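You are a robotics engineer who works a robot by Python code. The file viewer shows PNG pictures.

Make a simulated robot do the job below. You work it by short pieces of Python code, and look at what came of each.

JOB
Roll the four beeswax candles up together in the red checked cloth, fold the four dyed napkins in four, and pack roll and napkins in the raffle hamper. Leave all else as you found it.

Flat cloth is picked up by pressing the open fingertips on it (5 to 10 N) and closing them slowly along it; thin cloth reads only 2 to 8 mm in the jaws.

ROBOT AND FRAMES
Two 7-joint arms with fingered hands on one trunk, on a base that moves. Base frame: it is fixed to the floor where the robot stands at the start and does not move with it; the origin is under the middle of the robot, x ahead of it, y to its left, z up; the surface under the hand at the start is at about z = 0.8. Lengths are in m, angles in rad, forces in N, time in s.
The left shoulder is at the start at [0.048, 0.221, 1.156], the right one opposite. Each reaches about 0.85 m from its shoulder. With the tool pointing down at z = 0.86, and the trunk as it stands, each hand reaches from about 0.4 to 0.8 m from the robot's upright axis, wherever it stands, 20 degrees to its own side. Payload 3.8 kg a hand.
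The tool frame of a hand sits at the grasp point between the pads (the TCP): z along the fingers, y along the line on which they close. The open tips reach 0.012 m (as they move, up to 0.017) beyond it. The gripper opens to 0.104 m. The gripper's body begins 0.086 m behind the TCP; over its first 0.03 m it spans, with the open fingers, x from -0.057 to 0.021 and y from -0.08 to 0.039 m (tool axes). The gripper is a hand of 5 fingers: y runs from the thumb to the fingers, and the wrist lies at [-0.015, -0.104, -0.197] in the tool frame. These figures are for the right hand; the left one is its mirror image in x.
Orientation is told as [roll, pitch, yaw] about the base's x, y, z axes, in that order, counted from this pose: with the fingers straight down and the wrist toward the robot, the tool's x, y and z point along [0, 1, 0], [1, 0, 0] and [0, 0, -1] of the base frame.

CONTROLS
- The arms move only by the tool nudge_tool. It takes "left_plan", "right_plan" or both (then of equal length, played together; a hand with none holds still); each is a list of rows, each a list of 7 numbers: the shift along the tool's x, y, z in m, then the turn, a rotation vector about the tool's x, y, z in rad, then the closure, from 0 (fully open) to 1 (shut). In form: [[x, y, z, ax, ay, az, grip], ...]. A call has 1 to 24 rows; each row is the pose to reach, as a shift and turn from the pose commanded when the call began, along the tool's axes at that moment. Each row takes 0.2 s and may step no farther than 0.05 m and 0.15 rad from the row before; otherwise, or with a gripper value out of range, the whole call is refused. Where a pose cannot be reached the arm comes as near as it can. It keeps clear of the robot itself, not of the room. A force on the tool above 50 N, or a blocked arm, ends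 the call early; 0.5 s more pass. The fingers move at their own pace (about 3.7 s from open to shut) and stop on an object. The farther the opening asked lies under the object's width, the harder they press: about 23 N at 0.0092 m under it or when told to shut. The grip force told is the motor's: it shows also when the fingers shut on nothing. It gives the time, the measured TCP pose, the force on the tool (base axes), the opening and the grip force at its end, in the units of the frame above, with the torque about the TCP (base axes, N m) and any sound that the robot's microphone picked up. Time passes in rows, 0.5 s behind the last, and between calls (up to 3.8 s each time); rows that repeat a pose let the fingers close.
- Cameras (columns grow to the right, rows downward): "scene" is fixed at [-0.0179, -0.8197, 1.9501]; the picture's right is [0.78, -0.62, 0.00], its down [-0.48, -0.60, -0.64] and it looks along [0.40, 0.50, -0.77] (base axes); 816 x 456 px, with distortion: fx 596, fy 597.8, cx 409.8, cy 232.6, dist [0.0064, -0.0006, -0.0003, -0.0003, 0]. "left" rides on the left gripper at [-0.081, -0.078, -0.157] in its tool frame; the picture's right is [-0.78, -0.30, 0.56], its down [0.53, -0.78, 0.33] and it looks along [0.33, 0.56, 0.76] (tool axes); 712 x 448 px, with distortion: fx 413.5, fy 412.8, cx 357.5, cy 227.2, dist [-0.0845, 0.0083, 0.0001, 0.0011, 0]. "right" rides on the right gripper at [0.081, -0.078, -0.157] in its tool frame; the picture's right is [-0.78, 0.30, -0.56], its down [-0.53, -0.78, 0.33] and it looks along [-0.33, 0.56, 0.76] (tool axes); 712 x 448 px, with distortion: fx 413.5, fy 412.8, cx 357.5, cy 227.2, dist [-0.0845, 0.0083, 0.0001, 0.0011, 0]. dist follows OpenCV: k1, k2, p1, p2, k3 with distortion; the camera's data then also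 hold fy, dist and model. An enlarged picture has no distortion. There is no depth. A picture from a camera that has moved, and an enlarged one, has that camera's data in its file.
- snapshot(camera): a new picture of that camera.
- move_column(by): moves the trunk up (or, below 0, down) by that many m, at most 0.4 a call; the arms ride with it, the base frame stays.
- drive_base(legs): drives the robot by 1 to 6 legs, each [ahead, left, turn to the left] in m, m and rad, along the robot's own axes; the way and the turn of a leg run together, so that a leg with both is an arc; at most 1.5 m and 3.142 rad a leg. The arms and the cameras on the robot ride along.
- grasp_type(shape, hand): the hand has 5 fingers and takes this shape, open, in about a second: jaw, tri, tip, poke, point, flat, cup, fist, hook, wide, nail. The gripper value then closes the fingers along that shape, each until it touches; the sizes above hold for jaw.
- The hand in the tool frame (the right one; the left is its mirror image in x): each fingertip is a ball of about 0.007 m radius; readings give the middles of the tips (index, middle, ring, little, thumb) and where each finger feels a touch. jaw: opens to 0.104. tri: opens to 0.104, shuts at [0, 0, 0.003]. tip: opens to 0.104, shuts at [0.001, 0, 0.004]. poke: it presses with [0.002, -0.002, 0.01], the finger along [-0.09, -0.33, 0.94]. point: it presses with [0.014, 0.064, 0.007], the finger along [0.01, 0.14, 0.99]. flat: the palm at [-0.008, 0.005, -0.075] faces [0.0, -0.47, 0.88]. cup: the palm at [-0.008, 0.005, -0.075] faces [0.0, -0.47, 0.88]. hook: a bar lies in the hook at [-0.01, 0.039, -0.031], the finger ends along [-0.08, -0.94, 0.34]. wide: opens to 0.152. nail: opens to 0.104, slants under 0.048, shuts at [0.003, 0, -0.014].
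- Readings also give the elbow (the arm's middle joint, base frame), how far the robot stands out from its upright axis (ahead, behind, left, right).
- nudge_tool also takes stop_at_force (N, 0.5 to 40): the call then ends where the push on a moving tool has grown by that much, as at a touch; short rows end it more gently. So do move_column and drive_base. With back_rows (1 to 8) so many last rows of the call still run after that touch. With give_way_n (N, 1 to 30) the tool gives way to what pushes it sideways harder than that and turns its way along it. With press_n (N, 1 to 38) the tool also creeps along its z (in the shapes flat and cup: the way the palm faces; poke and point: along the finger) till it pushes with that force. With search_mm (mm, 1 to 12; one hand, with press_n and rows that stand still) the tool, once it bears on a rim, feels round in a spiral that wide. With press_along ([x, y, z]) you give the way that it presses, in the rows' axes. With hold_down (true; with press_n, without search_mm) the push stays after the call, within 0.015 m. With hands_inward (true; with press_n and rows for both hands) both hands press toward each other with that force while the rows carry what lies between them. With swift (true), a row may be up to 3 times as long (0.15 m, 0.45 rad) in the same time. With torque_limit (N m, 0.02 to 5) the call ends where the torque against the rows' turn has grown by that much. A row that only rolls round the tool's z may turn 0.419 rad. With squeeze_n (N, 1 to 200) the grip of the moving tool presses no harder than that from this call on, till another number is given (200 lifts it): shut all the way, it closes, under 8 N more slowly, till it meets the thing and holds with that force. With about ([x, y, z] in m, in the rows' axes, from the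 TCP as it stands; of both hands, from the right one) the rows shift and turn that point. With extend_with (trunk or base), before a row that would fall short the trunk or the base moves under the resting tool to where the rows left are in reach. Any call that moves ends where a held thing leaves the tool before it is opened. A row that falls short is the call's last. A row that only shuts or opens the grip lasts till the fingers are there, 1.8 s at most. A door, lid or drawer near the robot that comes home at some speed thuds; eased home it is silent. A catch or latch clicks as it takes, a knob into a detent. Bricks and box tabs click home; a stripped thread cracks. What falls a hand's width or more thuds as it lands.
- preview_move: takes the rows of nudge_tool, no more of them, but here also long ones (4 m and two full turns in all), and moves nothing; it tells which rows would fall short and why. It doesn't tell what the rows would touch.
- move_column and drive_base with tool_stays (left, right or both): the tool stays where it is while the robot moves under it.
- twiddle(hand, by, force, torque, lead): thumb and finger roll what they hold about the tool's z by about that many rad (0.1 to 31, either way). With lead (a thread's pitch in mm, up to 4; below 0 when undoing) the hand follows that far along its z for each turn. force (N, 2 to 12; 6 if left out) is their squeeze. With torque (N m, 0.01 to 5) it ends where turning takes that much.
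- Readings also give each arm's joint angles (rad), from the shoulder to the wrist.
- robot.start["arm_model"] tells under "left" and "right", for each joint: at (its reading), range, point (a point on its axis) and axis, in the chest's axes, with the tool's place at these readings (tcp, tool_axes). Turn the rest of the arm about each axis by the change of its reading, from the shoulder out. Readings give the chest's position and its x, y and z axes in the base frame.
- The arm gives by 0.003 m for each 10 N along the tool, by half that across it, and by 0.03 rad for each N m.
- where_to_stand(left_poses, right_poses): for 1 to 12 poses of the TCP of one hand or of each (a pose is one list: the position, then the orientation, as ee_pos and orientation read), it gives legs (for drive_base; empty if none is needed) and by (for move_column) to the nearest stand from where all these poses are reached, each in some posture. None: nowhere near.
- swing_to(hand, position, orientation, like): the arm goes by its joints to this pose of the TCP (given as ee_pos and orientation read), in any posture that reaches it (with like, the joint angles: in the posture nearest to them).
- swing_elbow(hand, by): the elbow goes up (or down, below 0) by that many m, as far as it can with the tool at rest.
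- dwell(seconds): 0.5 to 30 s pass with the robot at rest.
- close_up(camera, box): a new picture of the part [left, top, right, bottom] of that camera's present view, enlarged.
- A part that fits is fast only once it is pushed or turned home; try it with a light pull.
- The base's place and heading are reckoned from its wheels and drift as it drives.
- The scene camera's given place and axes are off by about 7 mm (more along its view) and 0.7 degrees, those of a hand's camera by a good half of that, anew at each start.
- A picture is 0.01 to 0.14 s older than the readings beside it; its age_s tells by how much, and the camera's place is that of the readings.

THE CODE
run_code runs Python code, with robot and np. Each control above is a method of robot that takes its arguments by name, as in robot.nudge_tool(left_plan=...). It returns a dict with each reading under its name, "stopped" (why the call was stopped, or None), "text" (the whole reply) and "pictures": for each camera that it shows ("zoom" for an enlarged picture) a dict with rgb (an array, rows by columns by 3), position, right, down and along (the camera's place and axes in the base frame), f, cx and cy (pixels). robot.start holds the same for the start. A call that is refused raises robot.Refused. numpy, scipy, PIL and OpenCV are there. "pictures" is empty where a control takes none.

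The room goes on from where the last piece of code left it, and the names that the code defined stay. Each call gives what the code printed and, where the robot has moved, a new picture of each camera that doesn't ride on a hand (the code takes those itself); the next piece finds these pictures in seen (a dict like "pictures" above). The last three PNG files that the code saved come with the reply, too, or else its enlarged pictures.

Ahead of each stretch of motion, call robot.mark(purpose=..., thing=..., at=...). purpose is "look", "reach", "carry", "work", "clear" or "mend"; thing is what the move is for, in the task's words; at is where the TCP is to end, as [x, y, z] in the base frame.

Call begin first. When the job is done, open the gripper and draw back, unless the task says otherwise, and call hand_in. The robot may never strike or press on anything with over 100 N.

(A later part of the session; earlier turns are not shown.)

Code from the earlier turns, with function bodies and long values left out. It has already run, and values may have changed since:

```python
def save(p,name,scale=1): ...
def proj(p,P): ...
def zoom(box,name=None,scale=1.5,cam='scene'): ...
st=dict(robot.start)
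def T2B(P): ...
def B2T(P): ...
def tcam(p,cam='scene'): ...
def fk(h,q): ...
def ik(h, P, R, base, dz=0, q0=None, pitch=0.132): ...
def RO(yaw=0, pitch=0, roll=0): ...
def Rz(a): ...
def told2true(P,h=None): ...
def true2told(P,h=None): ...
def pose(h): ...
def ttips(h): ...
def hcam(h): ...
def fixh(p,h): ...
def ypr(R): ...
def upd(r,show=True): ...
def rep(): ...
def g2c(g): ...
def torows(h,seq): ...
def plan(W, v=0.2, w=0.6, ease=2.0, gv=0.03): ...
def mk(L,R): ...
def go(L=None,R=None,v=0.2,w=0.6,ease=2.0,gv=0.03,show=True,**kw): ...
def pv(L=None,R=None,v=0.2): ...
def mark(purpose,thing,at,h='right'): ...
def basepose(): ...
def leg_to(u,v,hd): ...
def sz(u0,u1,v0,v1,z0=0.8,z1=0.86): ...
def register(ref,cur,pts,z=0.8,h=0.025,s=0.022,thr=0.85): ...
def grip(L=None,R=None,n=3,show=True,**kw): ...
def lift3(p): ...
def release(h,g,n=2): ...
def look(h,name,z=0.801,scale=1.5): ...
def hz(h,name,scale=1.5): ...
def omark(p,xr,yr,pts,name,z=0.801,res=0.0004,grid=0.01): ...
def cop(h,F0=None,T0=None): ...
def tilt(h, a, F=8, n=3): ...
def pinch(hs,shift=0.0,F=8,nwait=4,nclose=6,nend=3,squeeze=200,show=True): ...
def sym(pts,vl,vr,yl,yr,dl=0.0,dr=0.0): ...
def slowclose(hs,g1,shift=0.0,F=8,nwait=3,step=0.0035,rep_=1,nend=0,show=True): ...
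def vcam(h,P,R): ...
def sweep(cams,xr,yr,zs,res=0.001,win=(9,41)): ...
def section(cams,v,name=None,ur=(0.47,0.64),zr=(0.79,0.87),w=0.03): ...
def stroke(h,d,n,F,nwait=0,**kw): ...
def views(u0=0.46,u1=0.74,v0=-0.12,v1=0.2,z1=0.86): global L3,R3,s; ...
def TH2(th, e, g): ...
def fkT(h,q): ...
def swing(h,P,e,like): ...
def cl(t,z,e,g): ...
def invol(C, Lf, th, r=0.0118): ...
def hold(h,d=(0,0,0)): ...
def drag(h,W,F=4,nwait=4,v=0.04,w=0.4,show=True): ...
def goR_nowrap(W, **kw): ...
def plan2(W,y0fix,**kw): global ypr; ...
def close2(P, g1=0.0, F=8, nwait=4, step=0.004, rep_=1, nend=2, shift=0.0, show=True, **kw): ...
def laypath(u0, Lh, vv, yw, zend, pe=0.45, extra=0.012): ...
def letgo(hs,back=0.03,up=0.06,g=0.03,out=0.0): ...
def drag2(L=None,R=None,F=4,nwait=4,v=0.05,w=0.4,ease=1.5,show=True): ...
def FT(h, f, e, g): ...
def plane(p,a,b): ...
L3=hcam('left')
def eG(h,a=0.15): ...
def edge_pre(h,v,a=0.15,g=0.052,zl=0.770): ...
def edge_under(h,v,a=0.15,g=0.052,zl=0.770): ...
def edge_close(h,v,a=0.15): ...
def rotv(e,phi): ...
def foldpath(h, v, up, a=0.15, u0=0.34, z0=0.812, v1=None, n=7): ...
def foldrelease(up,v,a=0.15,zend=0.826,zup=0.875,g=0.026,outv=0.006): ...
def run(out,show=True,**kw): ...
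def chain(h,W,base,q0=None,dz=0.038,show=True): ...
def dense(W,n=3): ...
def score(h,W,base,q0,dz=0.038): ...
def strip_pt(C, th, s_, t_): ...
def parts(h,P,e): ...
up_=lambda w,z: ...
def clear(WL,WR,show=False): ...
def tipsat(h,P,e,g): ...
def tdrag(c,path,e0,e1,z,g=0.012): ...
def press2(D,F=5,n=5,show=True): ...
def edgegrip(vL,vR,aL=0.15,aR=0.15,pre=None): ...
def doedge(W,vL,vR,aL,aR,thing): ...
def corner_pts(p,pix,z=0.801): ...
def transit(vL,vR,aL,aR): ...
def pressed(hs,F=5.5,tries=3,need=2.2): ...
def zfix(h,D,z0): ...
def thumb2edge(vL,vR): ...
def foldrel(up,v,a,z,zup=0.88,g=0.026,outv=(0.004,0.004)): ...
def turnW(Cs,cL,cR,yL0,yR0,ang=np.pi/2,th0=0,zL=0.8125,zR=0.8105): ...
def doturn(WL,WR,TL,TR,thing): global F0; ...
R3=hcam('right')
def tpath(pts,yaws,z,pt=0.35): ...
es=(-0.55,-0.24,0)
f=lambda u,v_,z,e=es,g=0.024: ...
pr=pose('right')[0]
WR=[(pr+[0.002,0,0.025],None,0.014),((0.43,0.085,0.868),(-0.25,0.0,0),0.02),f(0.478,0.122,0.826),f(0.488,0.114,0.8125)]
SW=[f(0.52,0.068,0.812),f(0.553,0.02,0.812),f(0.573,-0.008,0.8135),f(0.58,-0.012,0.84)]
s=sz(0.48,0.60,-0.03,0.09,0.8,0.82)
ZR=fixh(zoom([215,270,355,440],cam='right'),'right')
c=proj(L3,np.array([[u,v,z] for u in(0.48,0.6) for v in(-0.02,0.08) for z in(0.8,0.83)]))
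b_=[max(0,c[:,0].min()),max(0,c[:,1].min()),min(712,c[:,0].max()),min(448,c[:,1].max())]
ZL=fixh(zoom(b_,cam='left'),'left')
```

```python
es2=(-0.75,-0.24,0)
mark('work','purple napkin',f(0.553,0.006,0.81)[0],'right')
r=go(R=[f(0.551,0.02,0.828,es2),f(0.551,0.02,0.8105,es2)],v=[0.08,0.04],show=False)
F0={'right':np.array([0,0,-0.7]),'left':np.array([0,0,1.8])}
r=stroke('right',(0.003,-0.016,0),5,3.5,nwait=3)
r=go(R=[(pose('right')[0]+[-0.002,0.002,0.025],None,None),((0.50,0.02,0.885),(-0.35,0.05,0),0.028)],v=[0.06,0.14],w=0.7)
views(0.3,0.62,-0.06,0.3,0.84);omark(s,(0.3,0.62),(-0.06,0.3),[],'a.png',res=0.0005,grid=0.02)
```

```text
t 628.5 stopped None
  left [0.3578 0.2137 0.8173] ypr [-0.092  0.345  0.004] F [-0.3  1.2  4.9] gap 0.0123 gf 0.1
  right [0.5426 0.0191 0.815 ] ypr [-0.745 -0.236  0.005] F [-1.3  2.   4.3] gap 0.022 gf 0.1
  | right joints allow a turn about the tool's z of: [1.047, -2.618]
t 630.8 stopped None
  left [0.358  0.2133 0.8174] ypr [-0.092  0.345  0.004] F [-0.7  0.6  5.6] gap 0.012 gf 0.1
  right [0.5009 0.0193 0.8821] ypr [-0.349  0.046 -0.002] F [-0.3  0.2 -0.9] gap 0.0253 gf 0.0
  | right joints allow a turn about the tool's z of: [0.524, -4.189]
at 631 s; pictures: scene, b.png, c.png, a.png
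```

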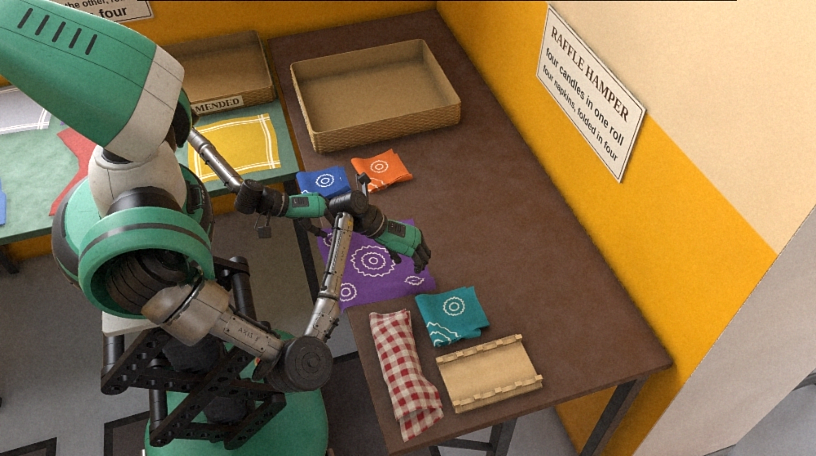

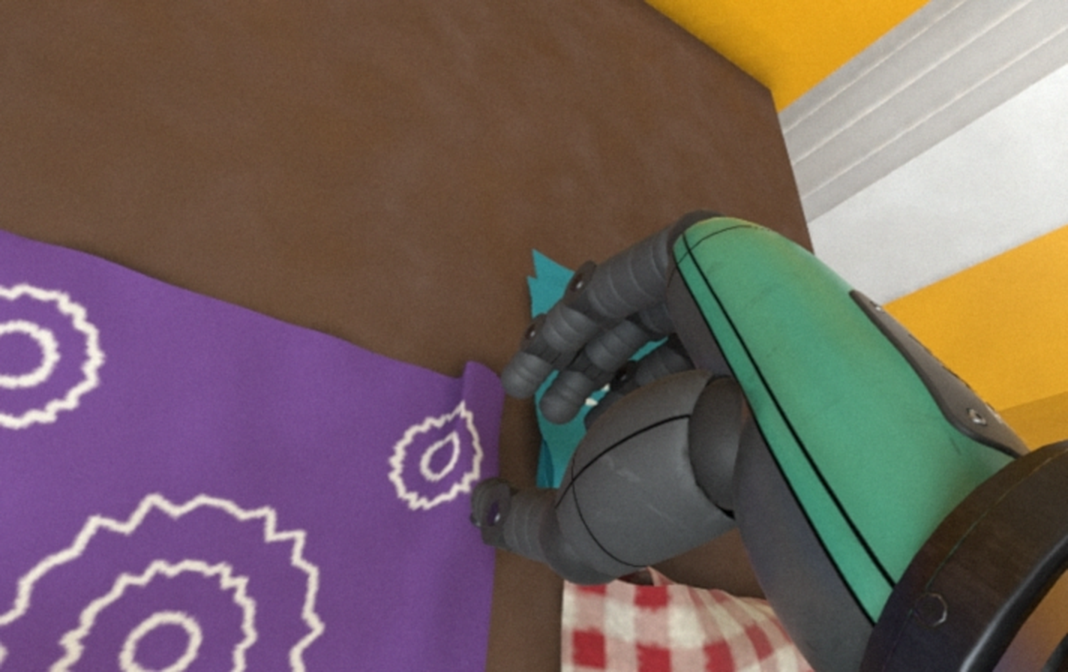

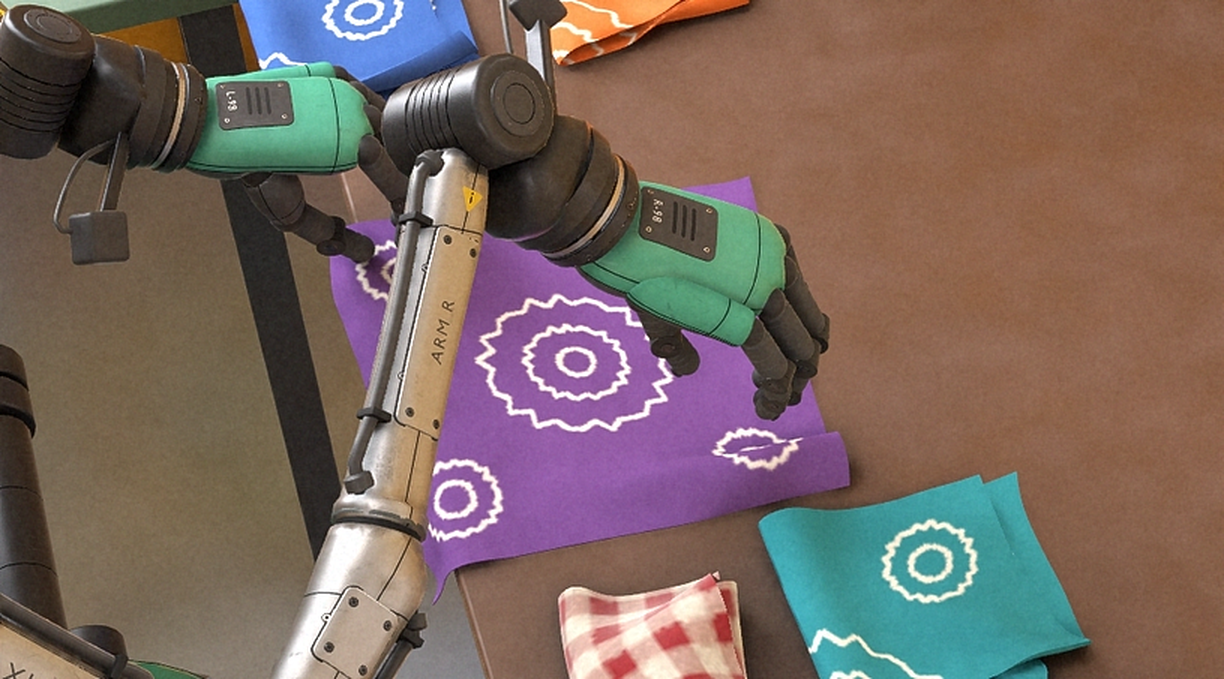

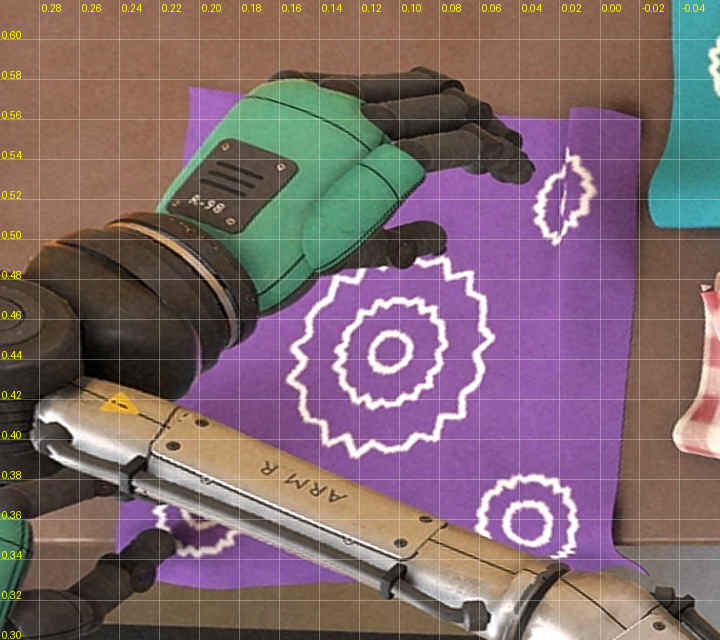

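```python
s=sz(0.49,0.59,-0.03,0.06,0.8,0.82);save(s,'a.png',1.3)
ZR=fixh(zoom([250,230,350,350],cam='right'),'right');save(ZR,'b.png',1.5)
omark(R3,(0.46,0.62),(-0.05,0.24),[],'c.png',z=0.801,res=0.0003,grid=0.02)
```

```text
at 631 s; pictures: a.png, b.png, c.png
```

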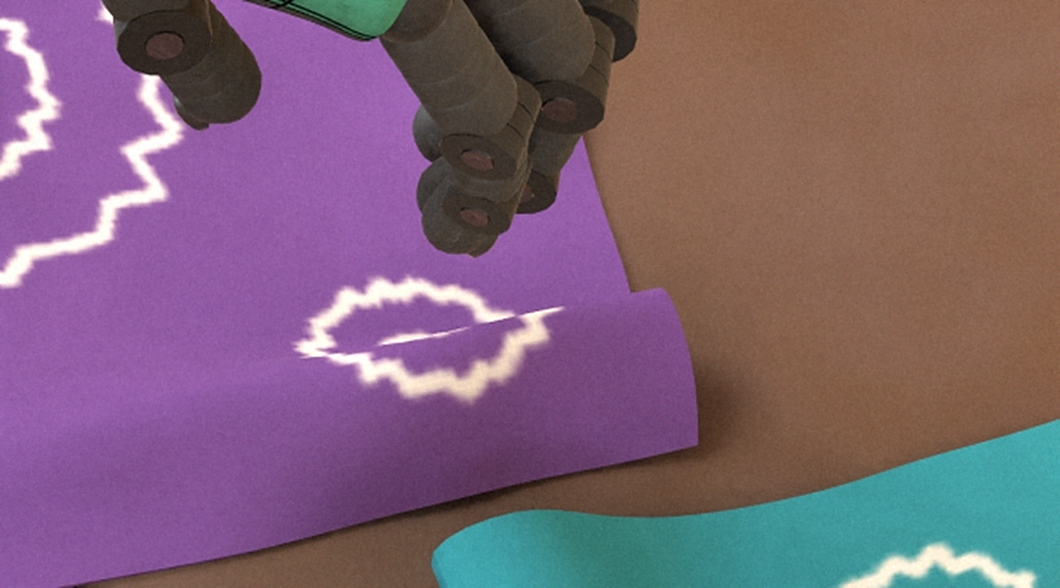

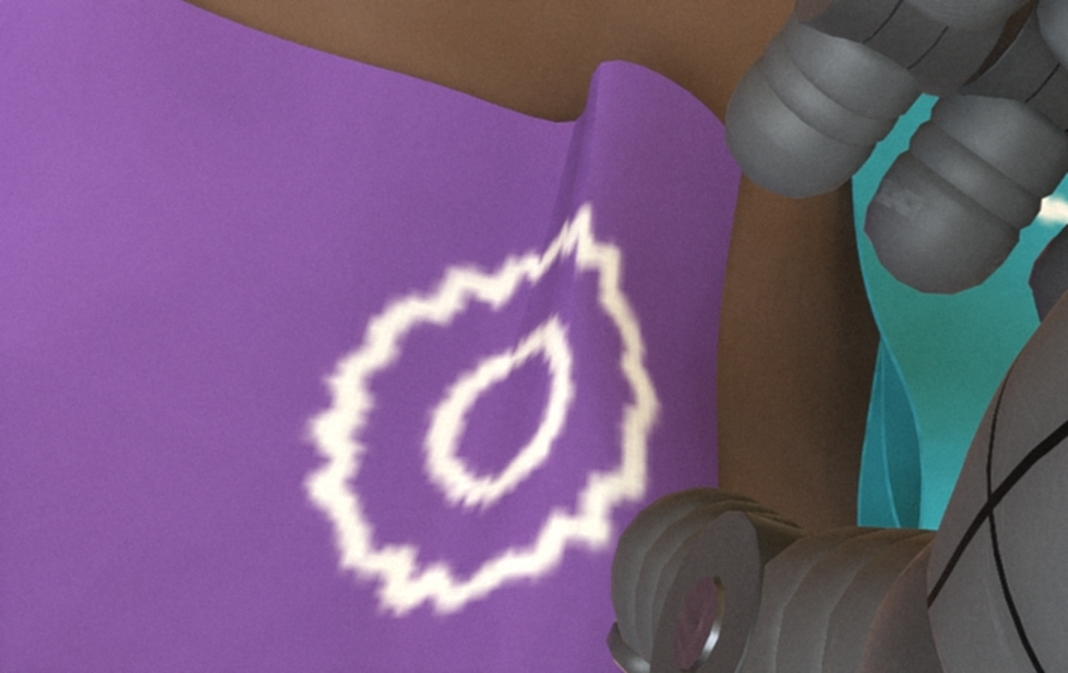

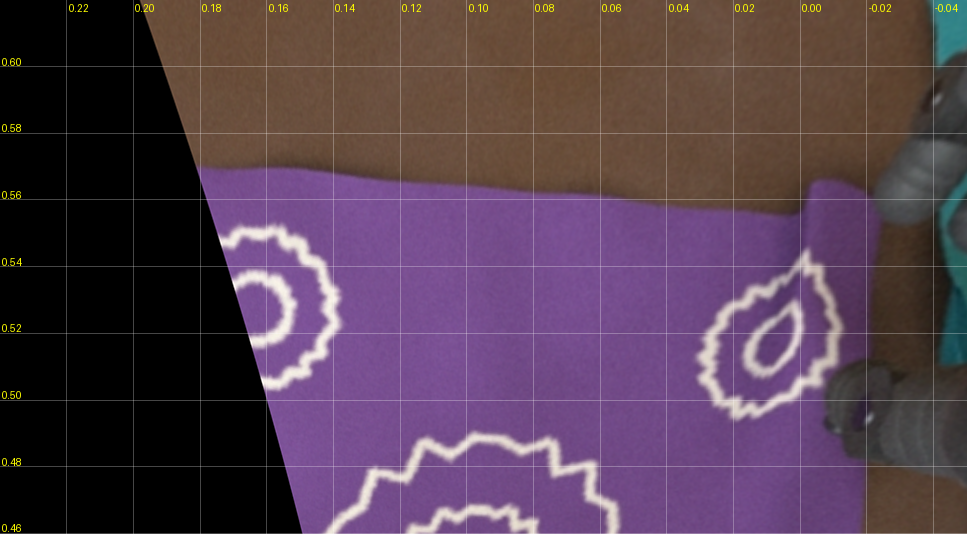

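```python
eL0=(-0.25,0.35,0);eR0=(0.15,0.35,0)
cL=np.array([0.549,0.18]);cR=np.array([0.545,-0.012])
PL=TH2((*cL,0.8135),eL0,0.012);PR=TH2((*cR,0.8095),eR0,0.012)
WL=[(pose('left')[0]+[0,0,0.025],None,0.012),((0.48,0.205,0.872),(-0.2,0.35,0),0.012),(PL+[-0.003,0,0.02],eL0,0.012),(PL,eL0,0.012)]
WR=[((0.515,0.0,0.882),(-0.1,0.18,0),0.02),((0.54,-0.01,0.87),(0.1,0.32,0),0.014),(PR+[0,0,0.028],eR0,0.012),(PR,eR0,0.012)]
DL=tpath([(0.55,0.195),(0.551,0.213),(0.551,0.216)],[-0.23,-0.2,-0.19],0.811);DR=tpath([(0.546,-0.012),(0.55,-0.011),(0.556,-0.009)],[0.15,0.17,0.2],0.808)
pv(WL+DL,WR+DR);c_=clear(WL+DL,WR+DR);print(c_)
if c_>0.058:
    mark('work','purple napkin',DL[-1][0],'left')
    r=go(WL,WR,v=[0.08,0.16,0.14,0.05],show=False)
    if pressed(['left','right']):
        rep();DL=zfix('left',DL,DL[0][0][2]);DR=zfix('right',DR,DR[0][0][2])
        r=drag2(DL[:2],DR[:2],F=5.0,nwait=0,v=0.03)
    views(0.3,0.62,-0.06,0.3,0.84);omark(s,(0.3,0.62),(-0.06,0.3),[],'a.png',res=0.0005,grid=0.02)
```

```text
12 rows; every row is in reach
left fingertips at the last pose, as now bent (base frame): [[0.614, -0.005, 0.818], [0.623, 0.009, 0.818], [0.631, 0.024, 0.822], [0.638, 0.038, 0.834], [0.596, 0.013, 0.81]]
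right fingertips at the last pose, as now bent (base frame): [[0.553, -0.2, 0.816], [0.55, -0.217, 0.816], [0.548, -0.234, 0.82], [0.542, -0.248, 0.832], [0.513, -0.201, 0.803]]
0.079
t 635.4 stopped None
  left [0.56   0.1754 0.819 ] ypr [-0.253  0.353 -0.002] F [-1.9  1.5  6.7] gap 0.011 gf 0.1
  right [ 0.5562 -0.0099  0.8145] ypr [0.145 0.351 0.002] F [-1.1 -0.4  6.4] gap 0.0107 gf 0.0
  | left_mean force: [-0.65, 1.61, 5.3] | left_touch: [-, -, -, -, [-0.0031, -0.0163, 0.0124]] | right_mean force: [-1.67, 0.23, 5.55] | right_touch: [-, -, -, -, [0.0044, -0.0149, 0.0117]] | left joints allow a turn about the tool's z of: [0.698, -3.142] | right joints allow a turn about the tool's z of: [3.142, -0.873]
t 637.3 stopped None
  left [0.5632 0.2104 0.8196] ypr [-0.201  0.346 -0.002] F [-0.1 -0.1  4.5] gap 0.0135 gf 0.1
  right [ 0.5618 -0.009   0.8165] ypr [ 0.164  0.351 -0.   ] F [-2.5  0.3  6.7] gap 0.014 gf 0.1
  | left_touch: [-, -, -, -, [-0.0034, -0.0178, 0.012]] | right_touch: [-, -, -, -, [0.0041, -0.0196, 0.0116]] | left joints allow a turn about the tool's z of: [0.698, -3.142] | right joints allow a turn about the tool's z of: [3.142, -0.698]
at 638 s; pictures: scene, b.png, c.png, a.png
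```

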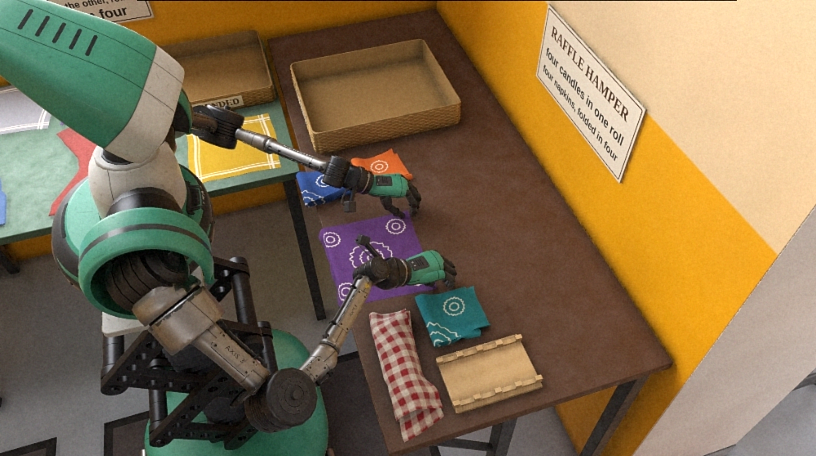

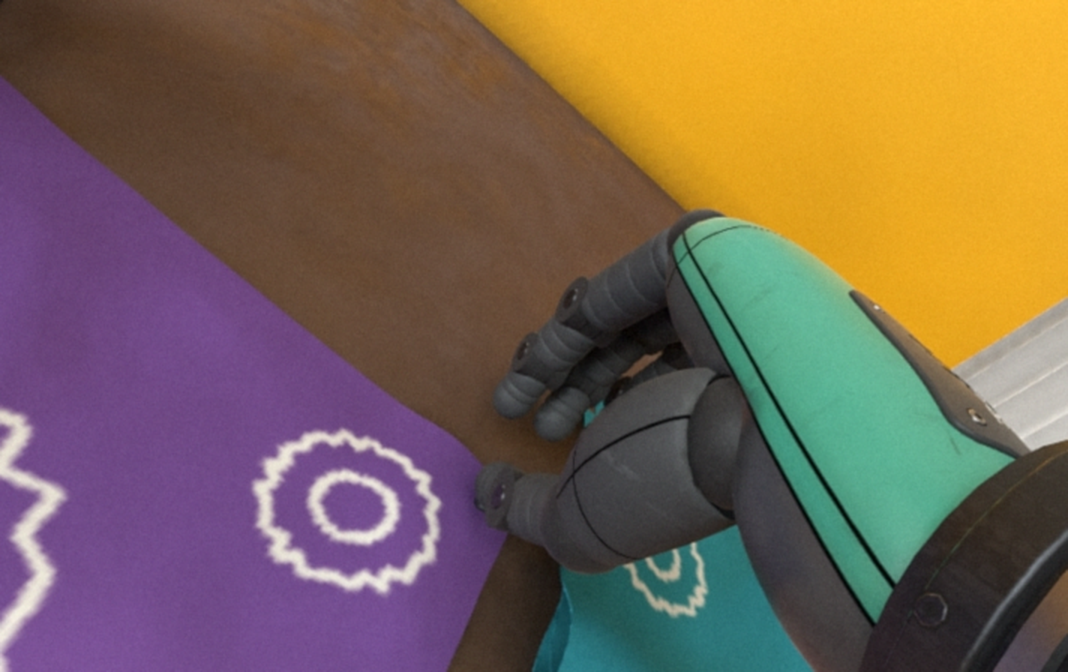

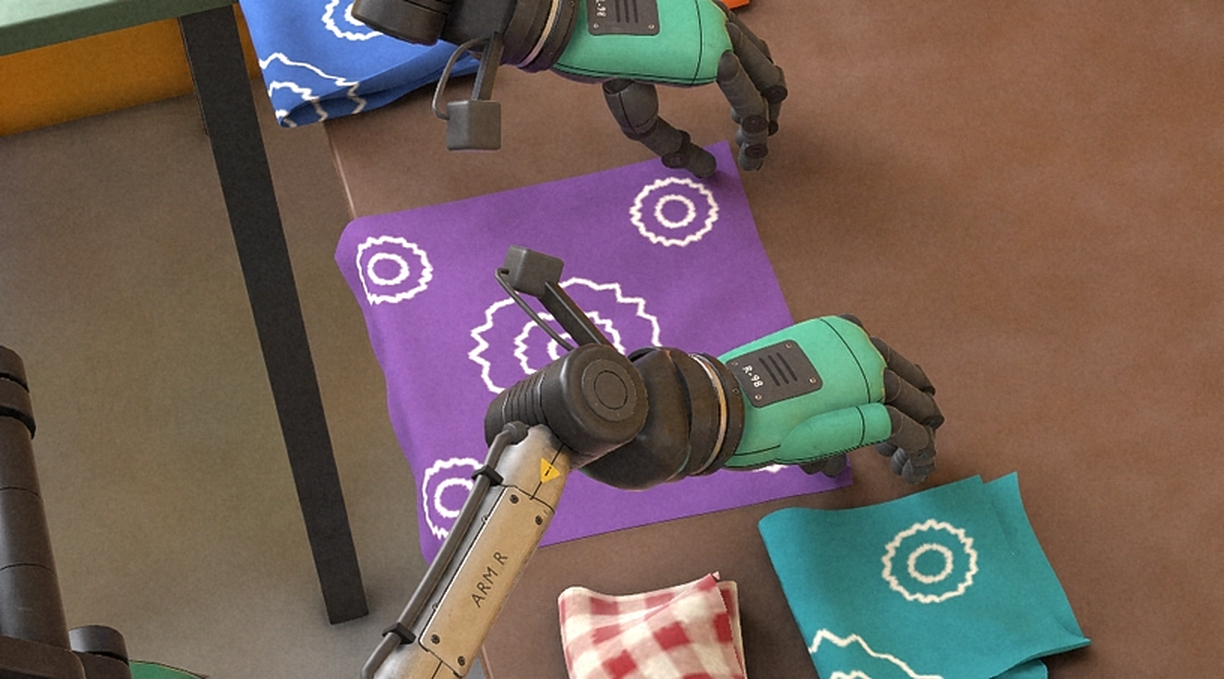

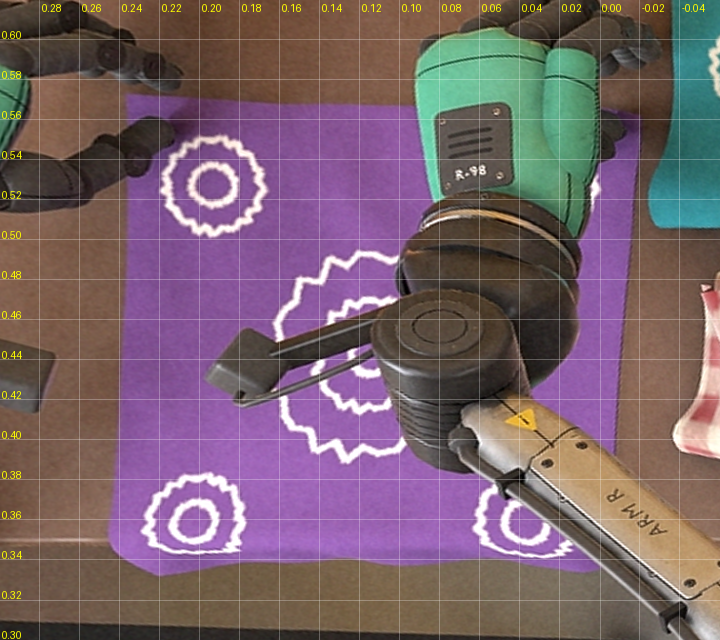

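```python
tl=ttips('left')[4];tr=ttips('right')[4]
DL=tpath([(tl[0]+0.007,tl[1]+0.005),(tl[0]+0.0145,tl[1]+0.01)],[-0.19,-0.18],tl[2]);DR=tpath([(tr[0]+0.011,tr[1]+0.005),(tr[0]+0.0225,tr[1]+0.01)],[0.18,0.19],tr[2])
r=drag2(DL,DR,F=5.0,nwait=0,v=0.035,show=False)
vL,vR=0.213,0.02
WL=[(pose('left')[0]+[0,0,0.025],None,0.014),((0.45,0.215,0.875),(-0.17,0.45,0),0.032),(TH2((0.33,vL,0.84),(-0.15,0.58,0),0.046),(-0.15,0.58,0),0.046),edge_pre('left',vL)[0]]
WR=[(pose('right')[0]+[0,0,0.025],None,0.014),((0.45,0.012,0.875),(0.17,0.45,0),0.032),(TH2((0.33,vR,0.84),(0.15,0.58,0),0.046),(0.15,0.58,0),0.046),edge_pre('right',vR)[0]]
pv(WL,WR);print(clear(WL,WR))
mark('reach','purple napkin',edge_close('left',vL)[-1][0],'left')
r=go(WL,WR,v=[0.07,0.17,0.17,0.1])
views(0.3,0.62,-0.06,0.3,0.84);omark(s,(0.3,0.62),(-0.06,0.3),[(0.339,vL),(0.337,vR)],'c.png',res=0.0005,grid=0.02)
```

```text
10 rows; every row is in reach
left fingertips at the last pose, as now bent (base frame): [[0.393, 0.073, 0.838], [0.401, 0.088, 0.838], [0.407, 0.104, 0.841], [0.409, 0.12, 0.853], [0.377, 0.089, 0.821]]
right fingertips at the last pose, as now bent (base frame): [[0.33, -0.089, 0.835], [0.327, -0.105, 0.836], [0.321, -0.122, 0.839], [0.313, -0.135, 0.849], [0.306, -0.091, 0.818]]
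0.071
t 641.9 stopped None
  left [0.3286 0.2091 0.8333] ypr [-0.148  0.682  0.002] F [-0.3  1.1  2. ] gap 0.0498 gf 0.0
  right [0.3274 0.0231 0.8328] ypr [0.149 0.683 0.002] F [-0.2  0.  -0.8] gap 0.0505 gf 0.2
  | left joints allow a turn about the tool's z of: [1.222, -1.571] | right joints allow a turn about the tool's z of: [2.094, -5.061]
at 642 s; pictures: scene, a.png, b.png, c.png
```

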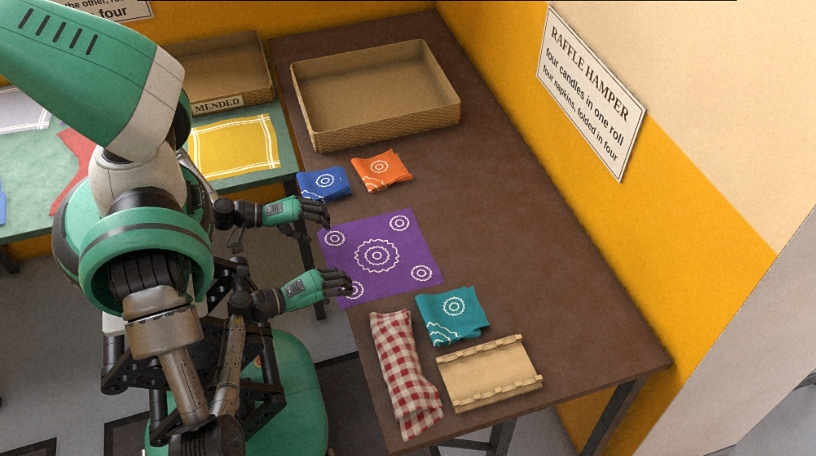

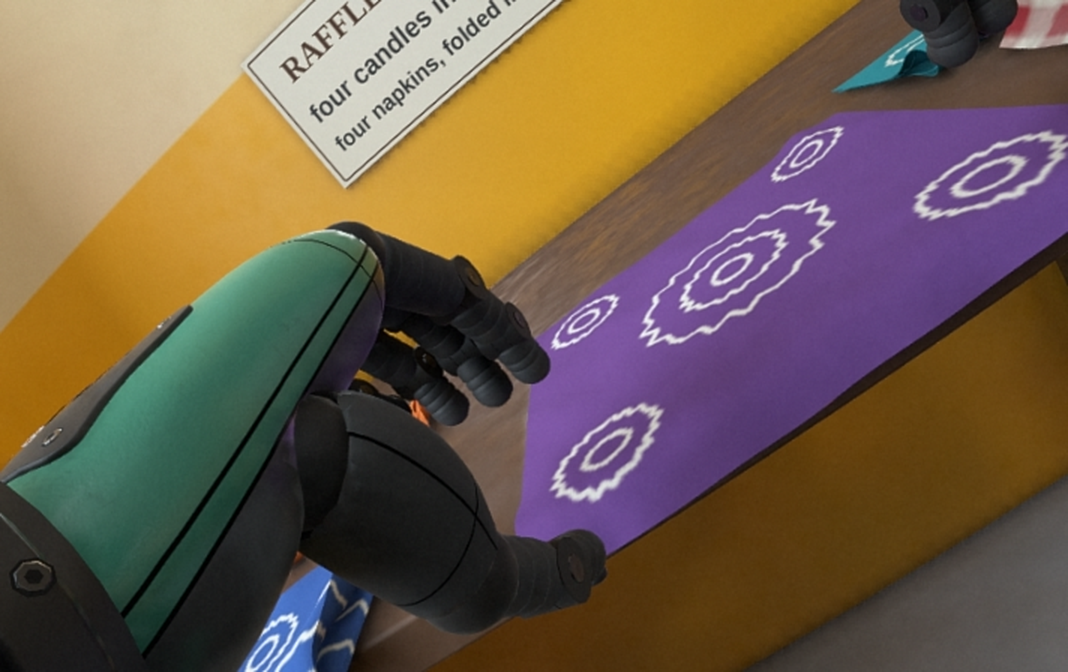

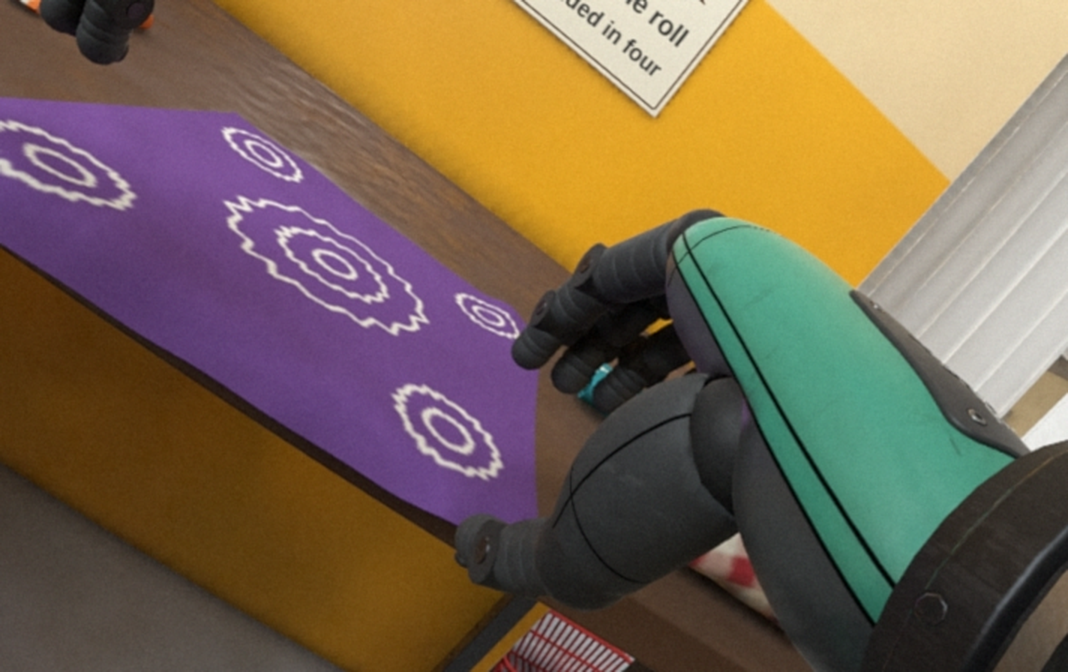

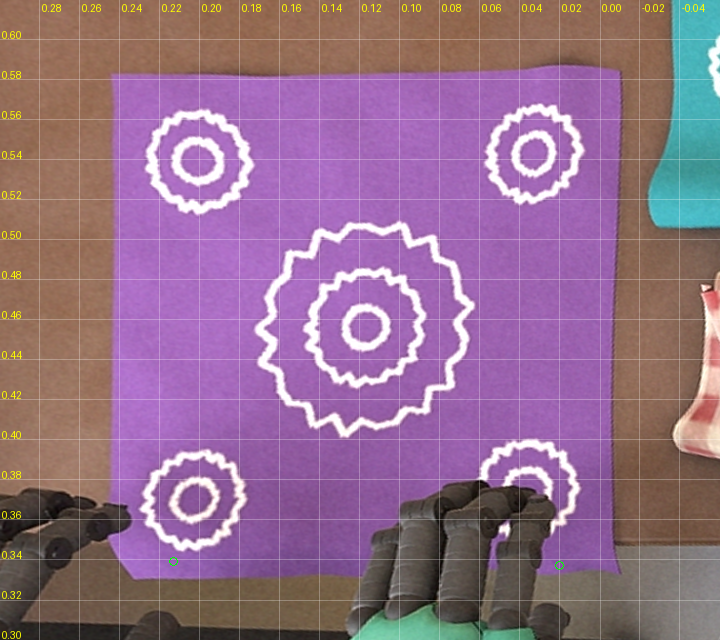

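```python
vL,vR=0.213,0.021;UT={'left':0.335,'right':0.3335}
W={'left':edge_pre('left',vL,0.15,zl=0.766)[1:]+edge_under('left',vL,0.15,zl=0.766),'right':edge_pre('right',vR,0.15,zl=0.767)[1:]+edge_under('right',vR,0.15,zl=0.767)}
r=doedge(W,vL,vR,0.15,0.15,'purple napkin')
views(0.3,0.62,-0.06,0.3,0.84);omark(s,(0.3,0.62),(-0.06,0.3),[(0.339,vL),(0.337,vR)],'c.png',res=0.0005,grid=0.02)
```

```text
t 644.0 stopped None
  left [0.3568 0.2099 0.8186] ypr [-0.143  0.744 -0.004] F [-0.1  1.1  1.8] gap 0.05 gf 0.0
  right [0.3555 0.0249 0.8189] ypr [0.15  0.744 0.002] F [-0.3  0.1 -1.1] gap 0.0503 gf 0.1
  | left joints allow a turn about the tool's z of: [5.236, -1.745] | right joints allow a turn about the tool's z of: [2.094, -5.236]
t 647.6 stopped None
  left [0.339  0.2122 0.8153] ypr [-0.159  0.754  0.005] F [-0.2 -0.3  1.9] gap 0.0 gf 22.9
  right [0.3376 0.0218 0.8134] ypr [ 0.154  0.752 -0.002] F [-0.4  1.6 -0.6] gap 0.0 gf 22.7
  | left_mean force: [-0.27, -0.12, 1.93] | right_mean force: [0.19, 1.66, -0.62] | left joints allow a turn about the tool's z of: [1.222, -1.745] | right joints allow a turn about the tool's z of: [2.269, -5.061]
at 648 s; pictures: scene, a.png, b.png, c.png
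```

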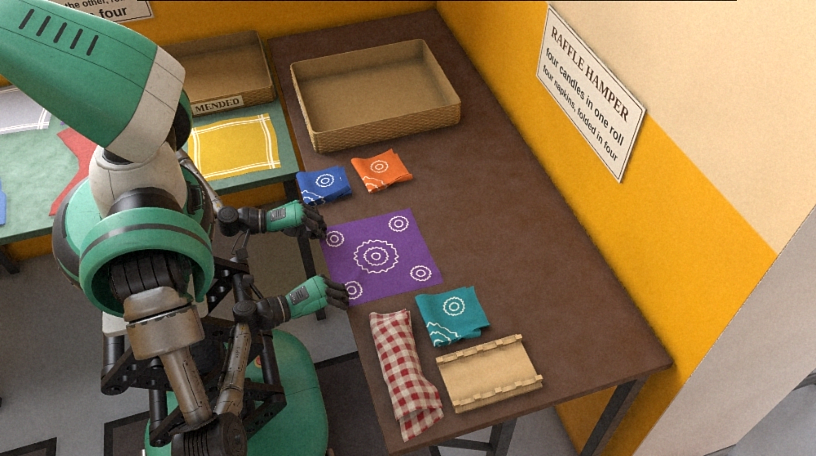

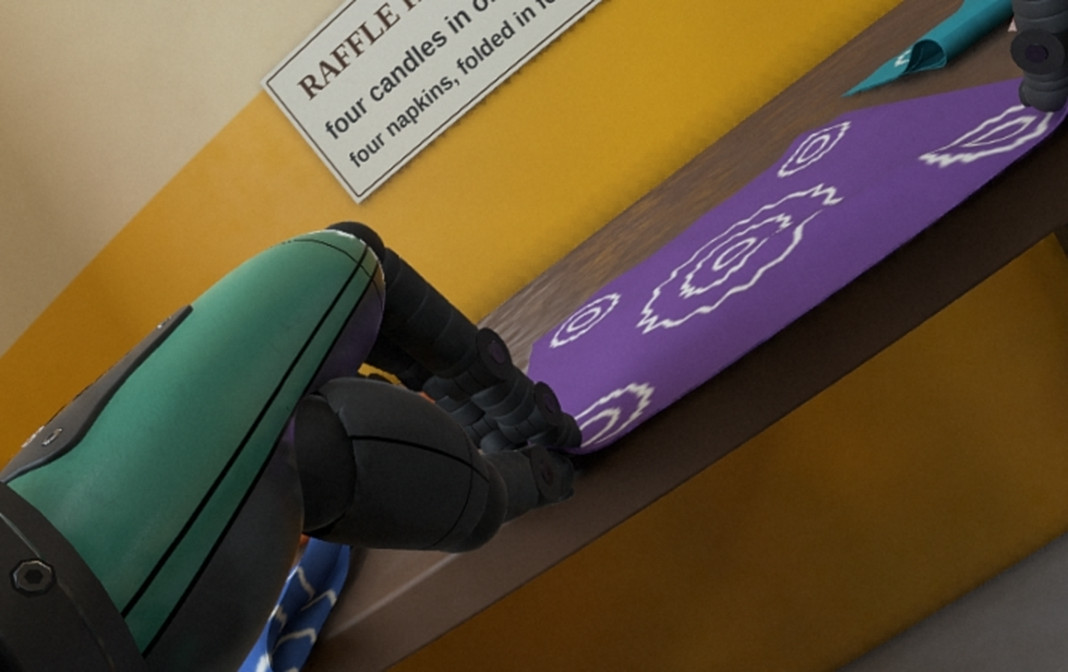

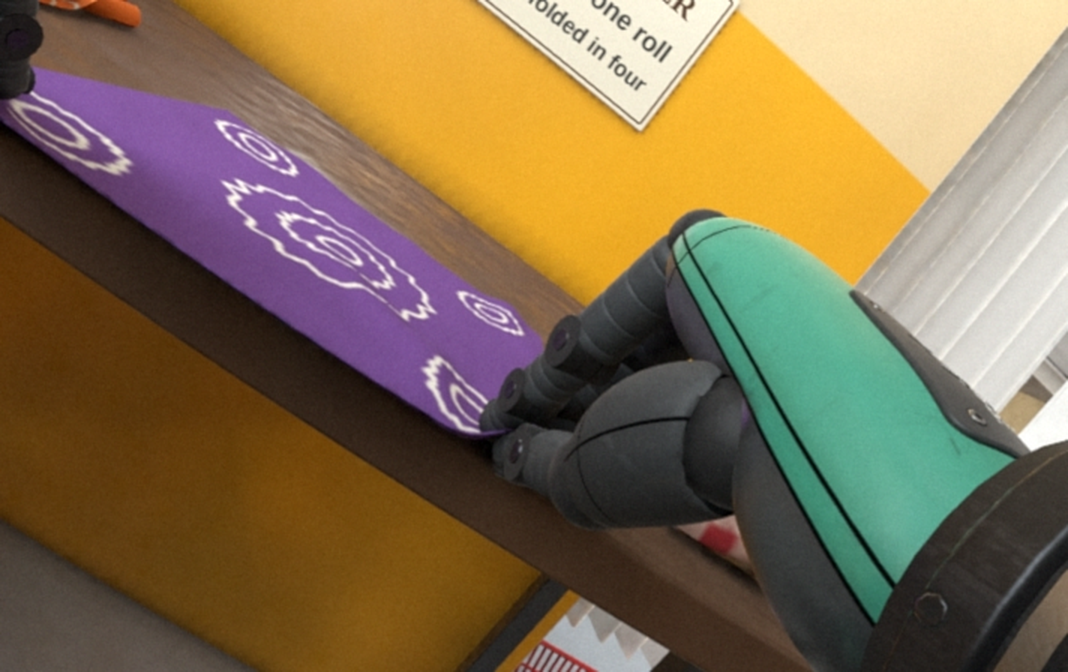

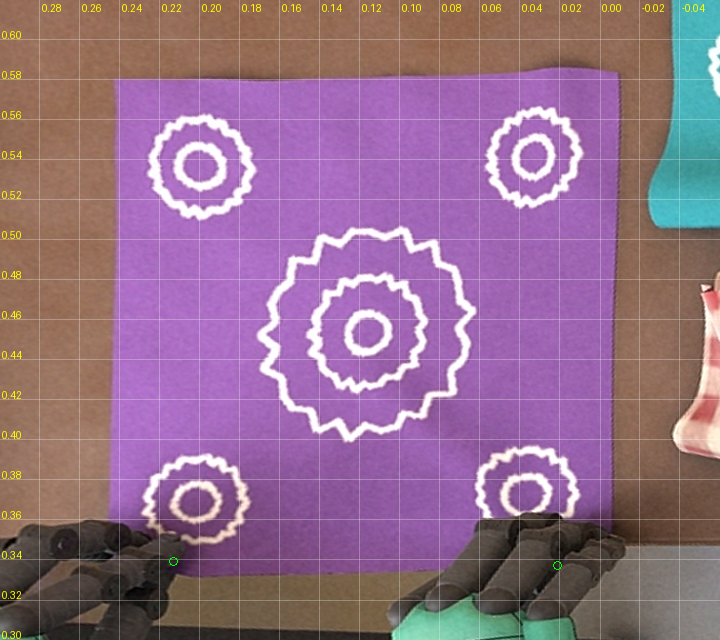

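```python
FL=foldpath('left',vL,0.554,0.15,v1=vL-0.003,n=6);FR=foldpath('right',vR+0.001,0.558,0.1,u0=0.338,v1=vR-0.002,n=6)
pv(FL,FR);print(clear(FL,FR))
mark('work','purple napkin',FL[-1][0],'left')
r=go(FL,FR,v=0.1,w=0.55)
views(0.4,0.64,-0.07,0.28,0.86)
```

```text
12 rows; every row is in reach
left fingertips at the last pose, as now bent (base frame): [[0.589, 0.003, 0.841], [0.594, 0.019, 0.839], [0.601, 0.037, 0.841], [0.615, 0.048, 0.849], [0.584, 0.015, 0.844]]
right fingertips at the last pose, as now bent (base frame): [[0.528, -0.167, 0.836], [0.521, -0.185, 0.835], [0.516, -0.2, 0.837], [0.518, -0.216, 0.846], [0.52, -0.173, 0.84]]
0.072
t 651.3 stopped None
  left [0.5485 0.2104 0.844 ] ypr [-0.124 -0.491 -0.159] F [-0.7 -1.8  2. ] gap 0.0 gf 23.4
  right [0.5514 0.0192 0.8435] ypr [ 0.086 -0.499  0.108] F [-0.5  2.3 -0.5] gap 0.0 gf 23.6
  | left joints allow a turn about the tool's z of: [1.222, -1.396] | right joints allow a turn about the tool's z of: [1.222, -1.222]
at 651 s; pictures: scene, a.png, b.png, c.png
```

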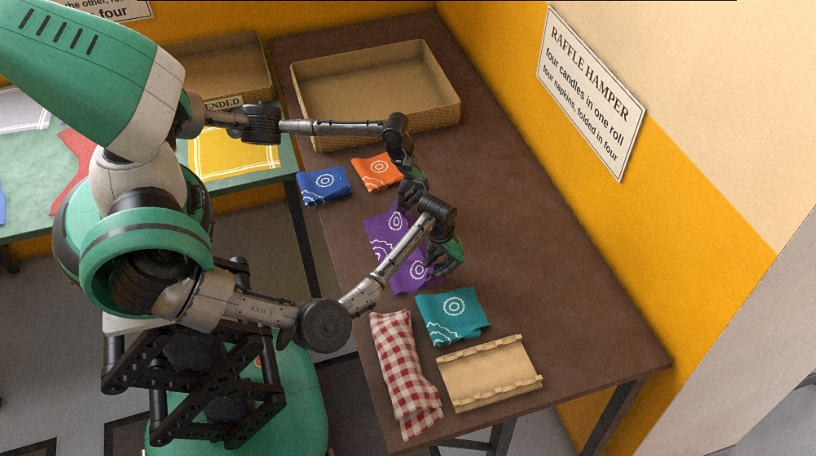

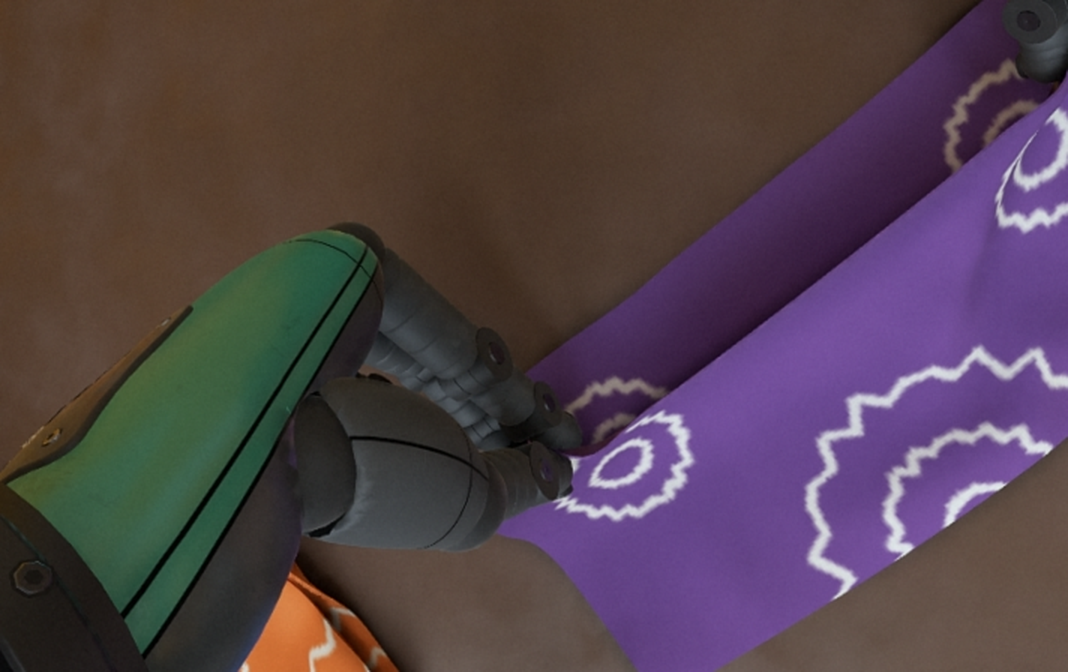

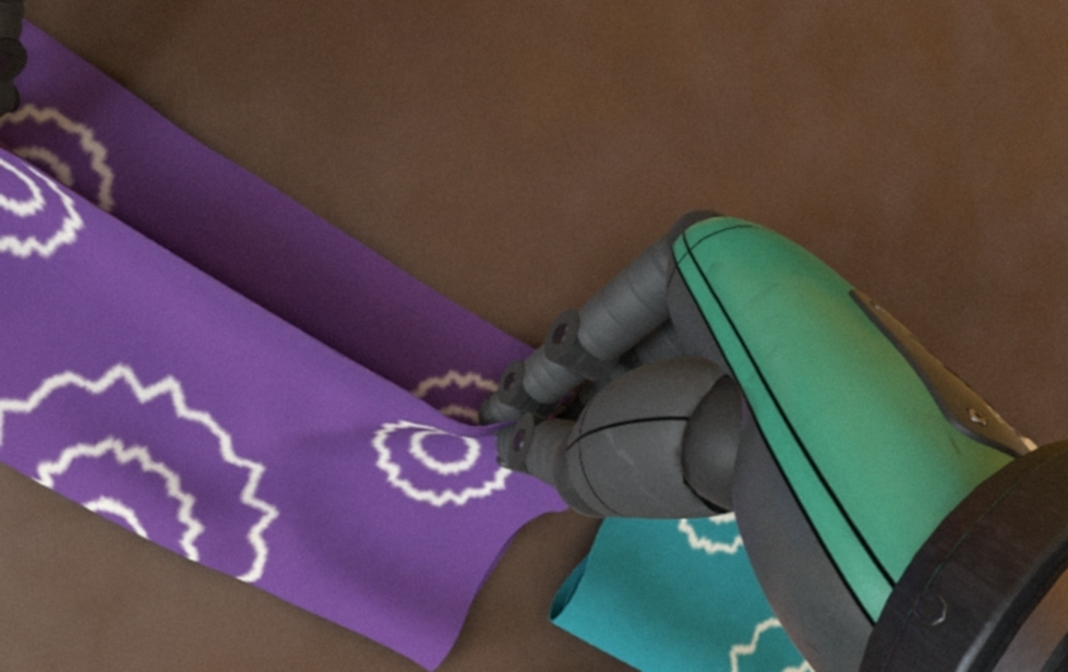

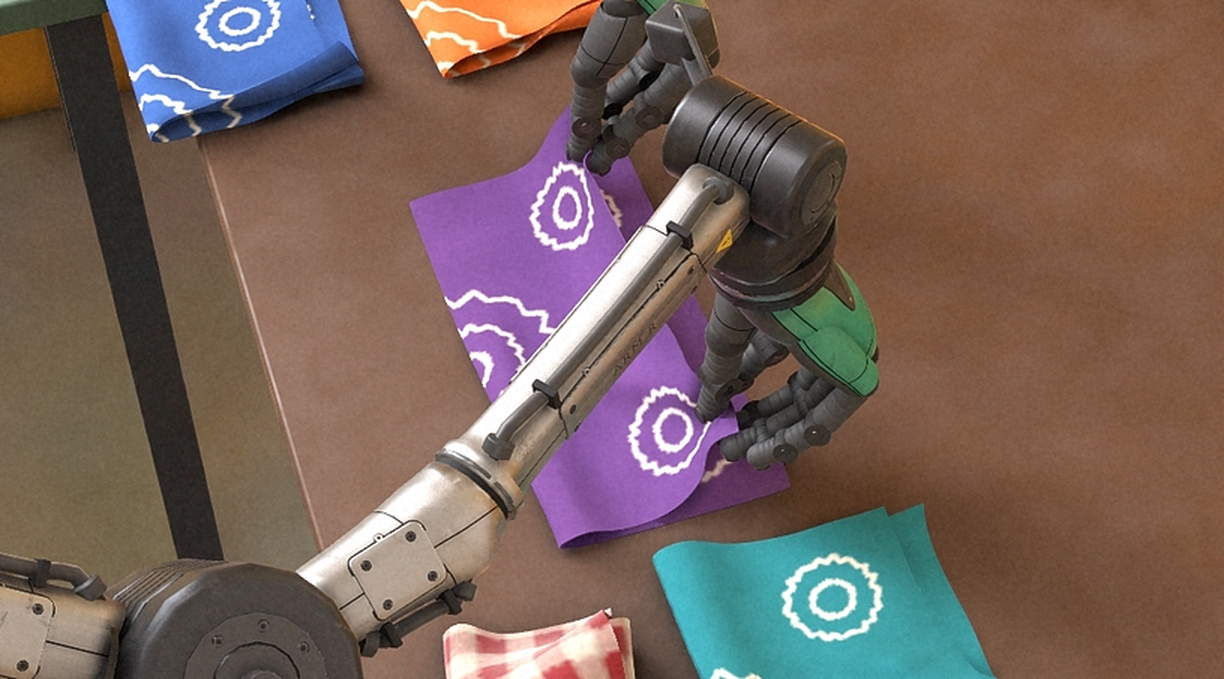

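```python
W=foldrel({'left':0.555,'right':0.559},{'left':vL-0.0035,'right':vR-0.0015},{'left':0.15,'right':0.1},{'left':0.829,'right':0.827},outv=(0.004,0.002))
mark('clear','purple napkin',W['left'][-1][0],'left')
r=go(W['left'],W['right'],v=[0.04,0.05,0.06,0.1],gv=0.021)
views(0.4,0.64,-0.07,0.28,0.83)
omark(L3,(0.4,0.62),(-0.06,0.27),[],'a.png',z=0.804,res=0.0004,grid=0.02);omark(R3,(0.4,0.62),(-0.06,0.27),[],'b.png',z=0.803,res=0.0004,grid=0.02)
```

```text
t 655.3 stopped None
  left [0.5761 0.2187 0.8801] ypr [-0.117 -0.342 -0.147] F [-0.6  0.4  1.8] gap 0.025 gf 0.0
  right [0.5799 0.0144 0.8797] ypr [ 0.074 -0.344  0.091] F [-0.3  0.2 -0.9] gap 0.0255 gf 0.1
  | left joints allow a turn about the tool's z of: [1.222, -1.396] | right joints allow a turn about the tool's z of: [1.396, -1.222]
at 655 s; pictures: scene, c.png, a.png, b.png
```

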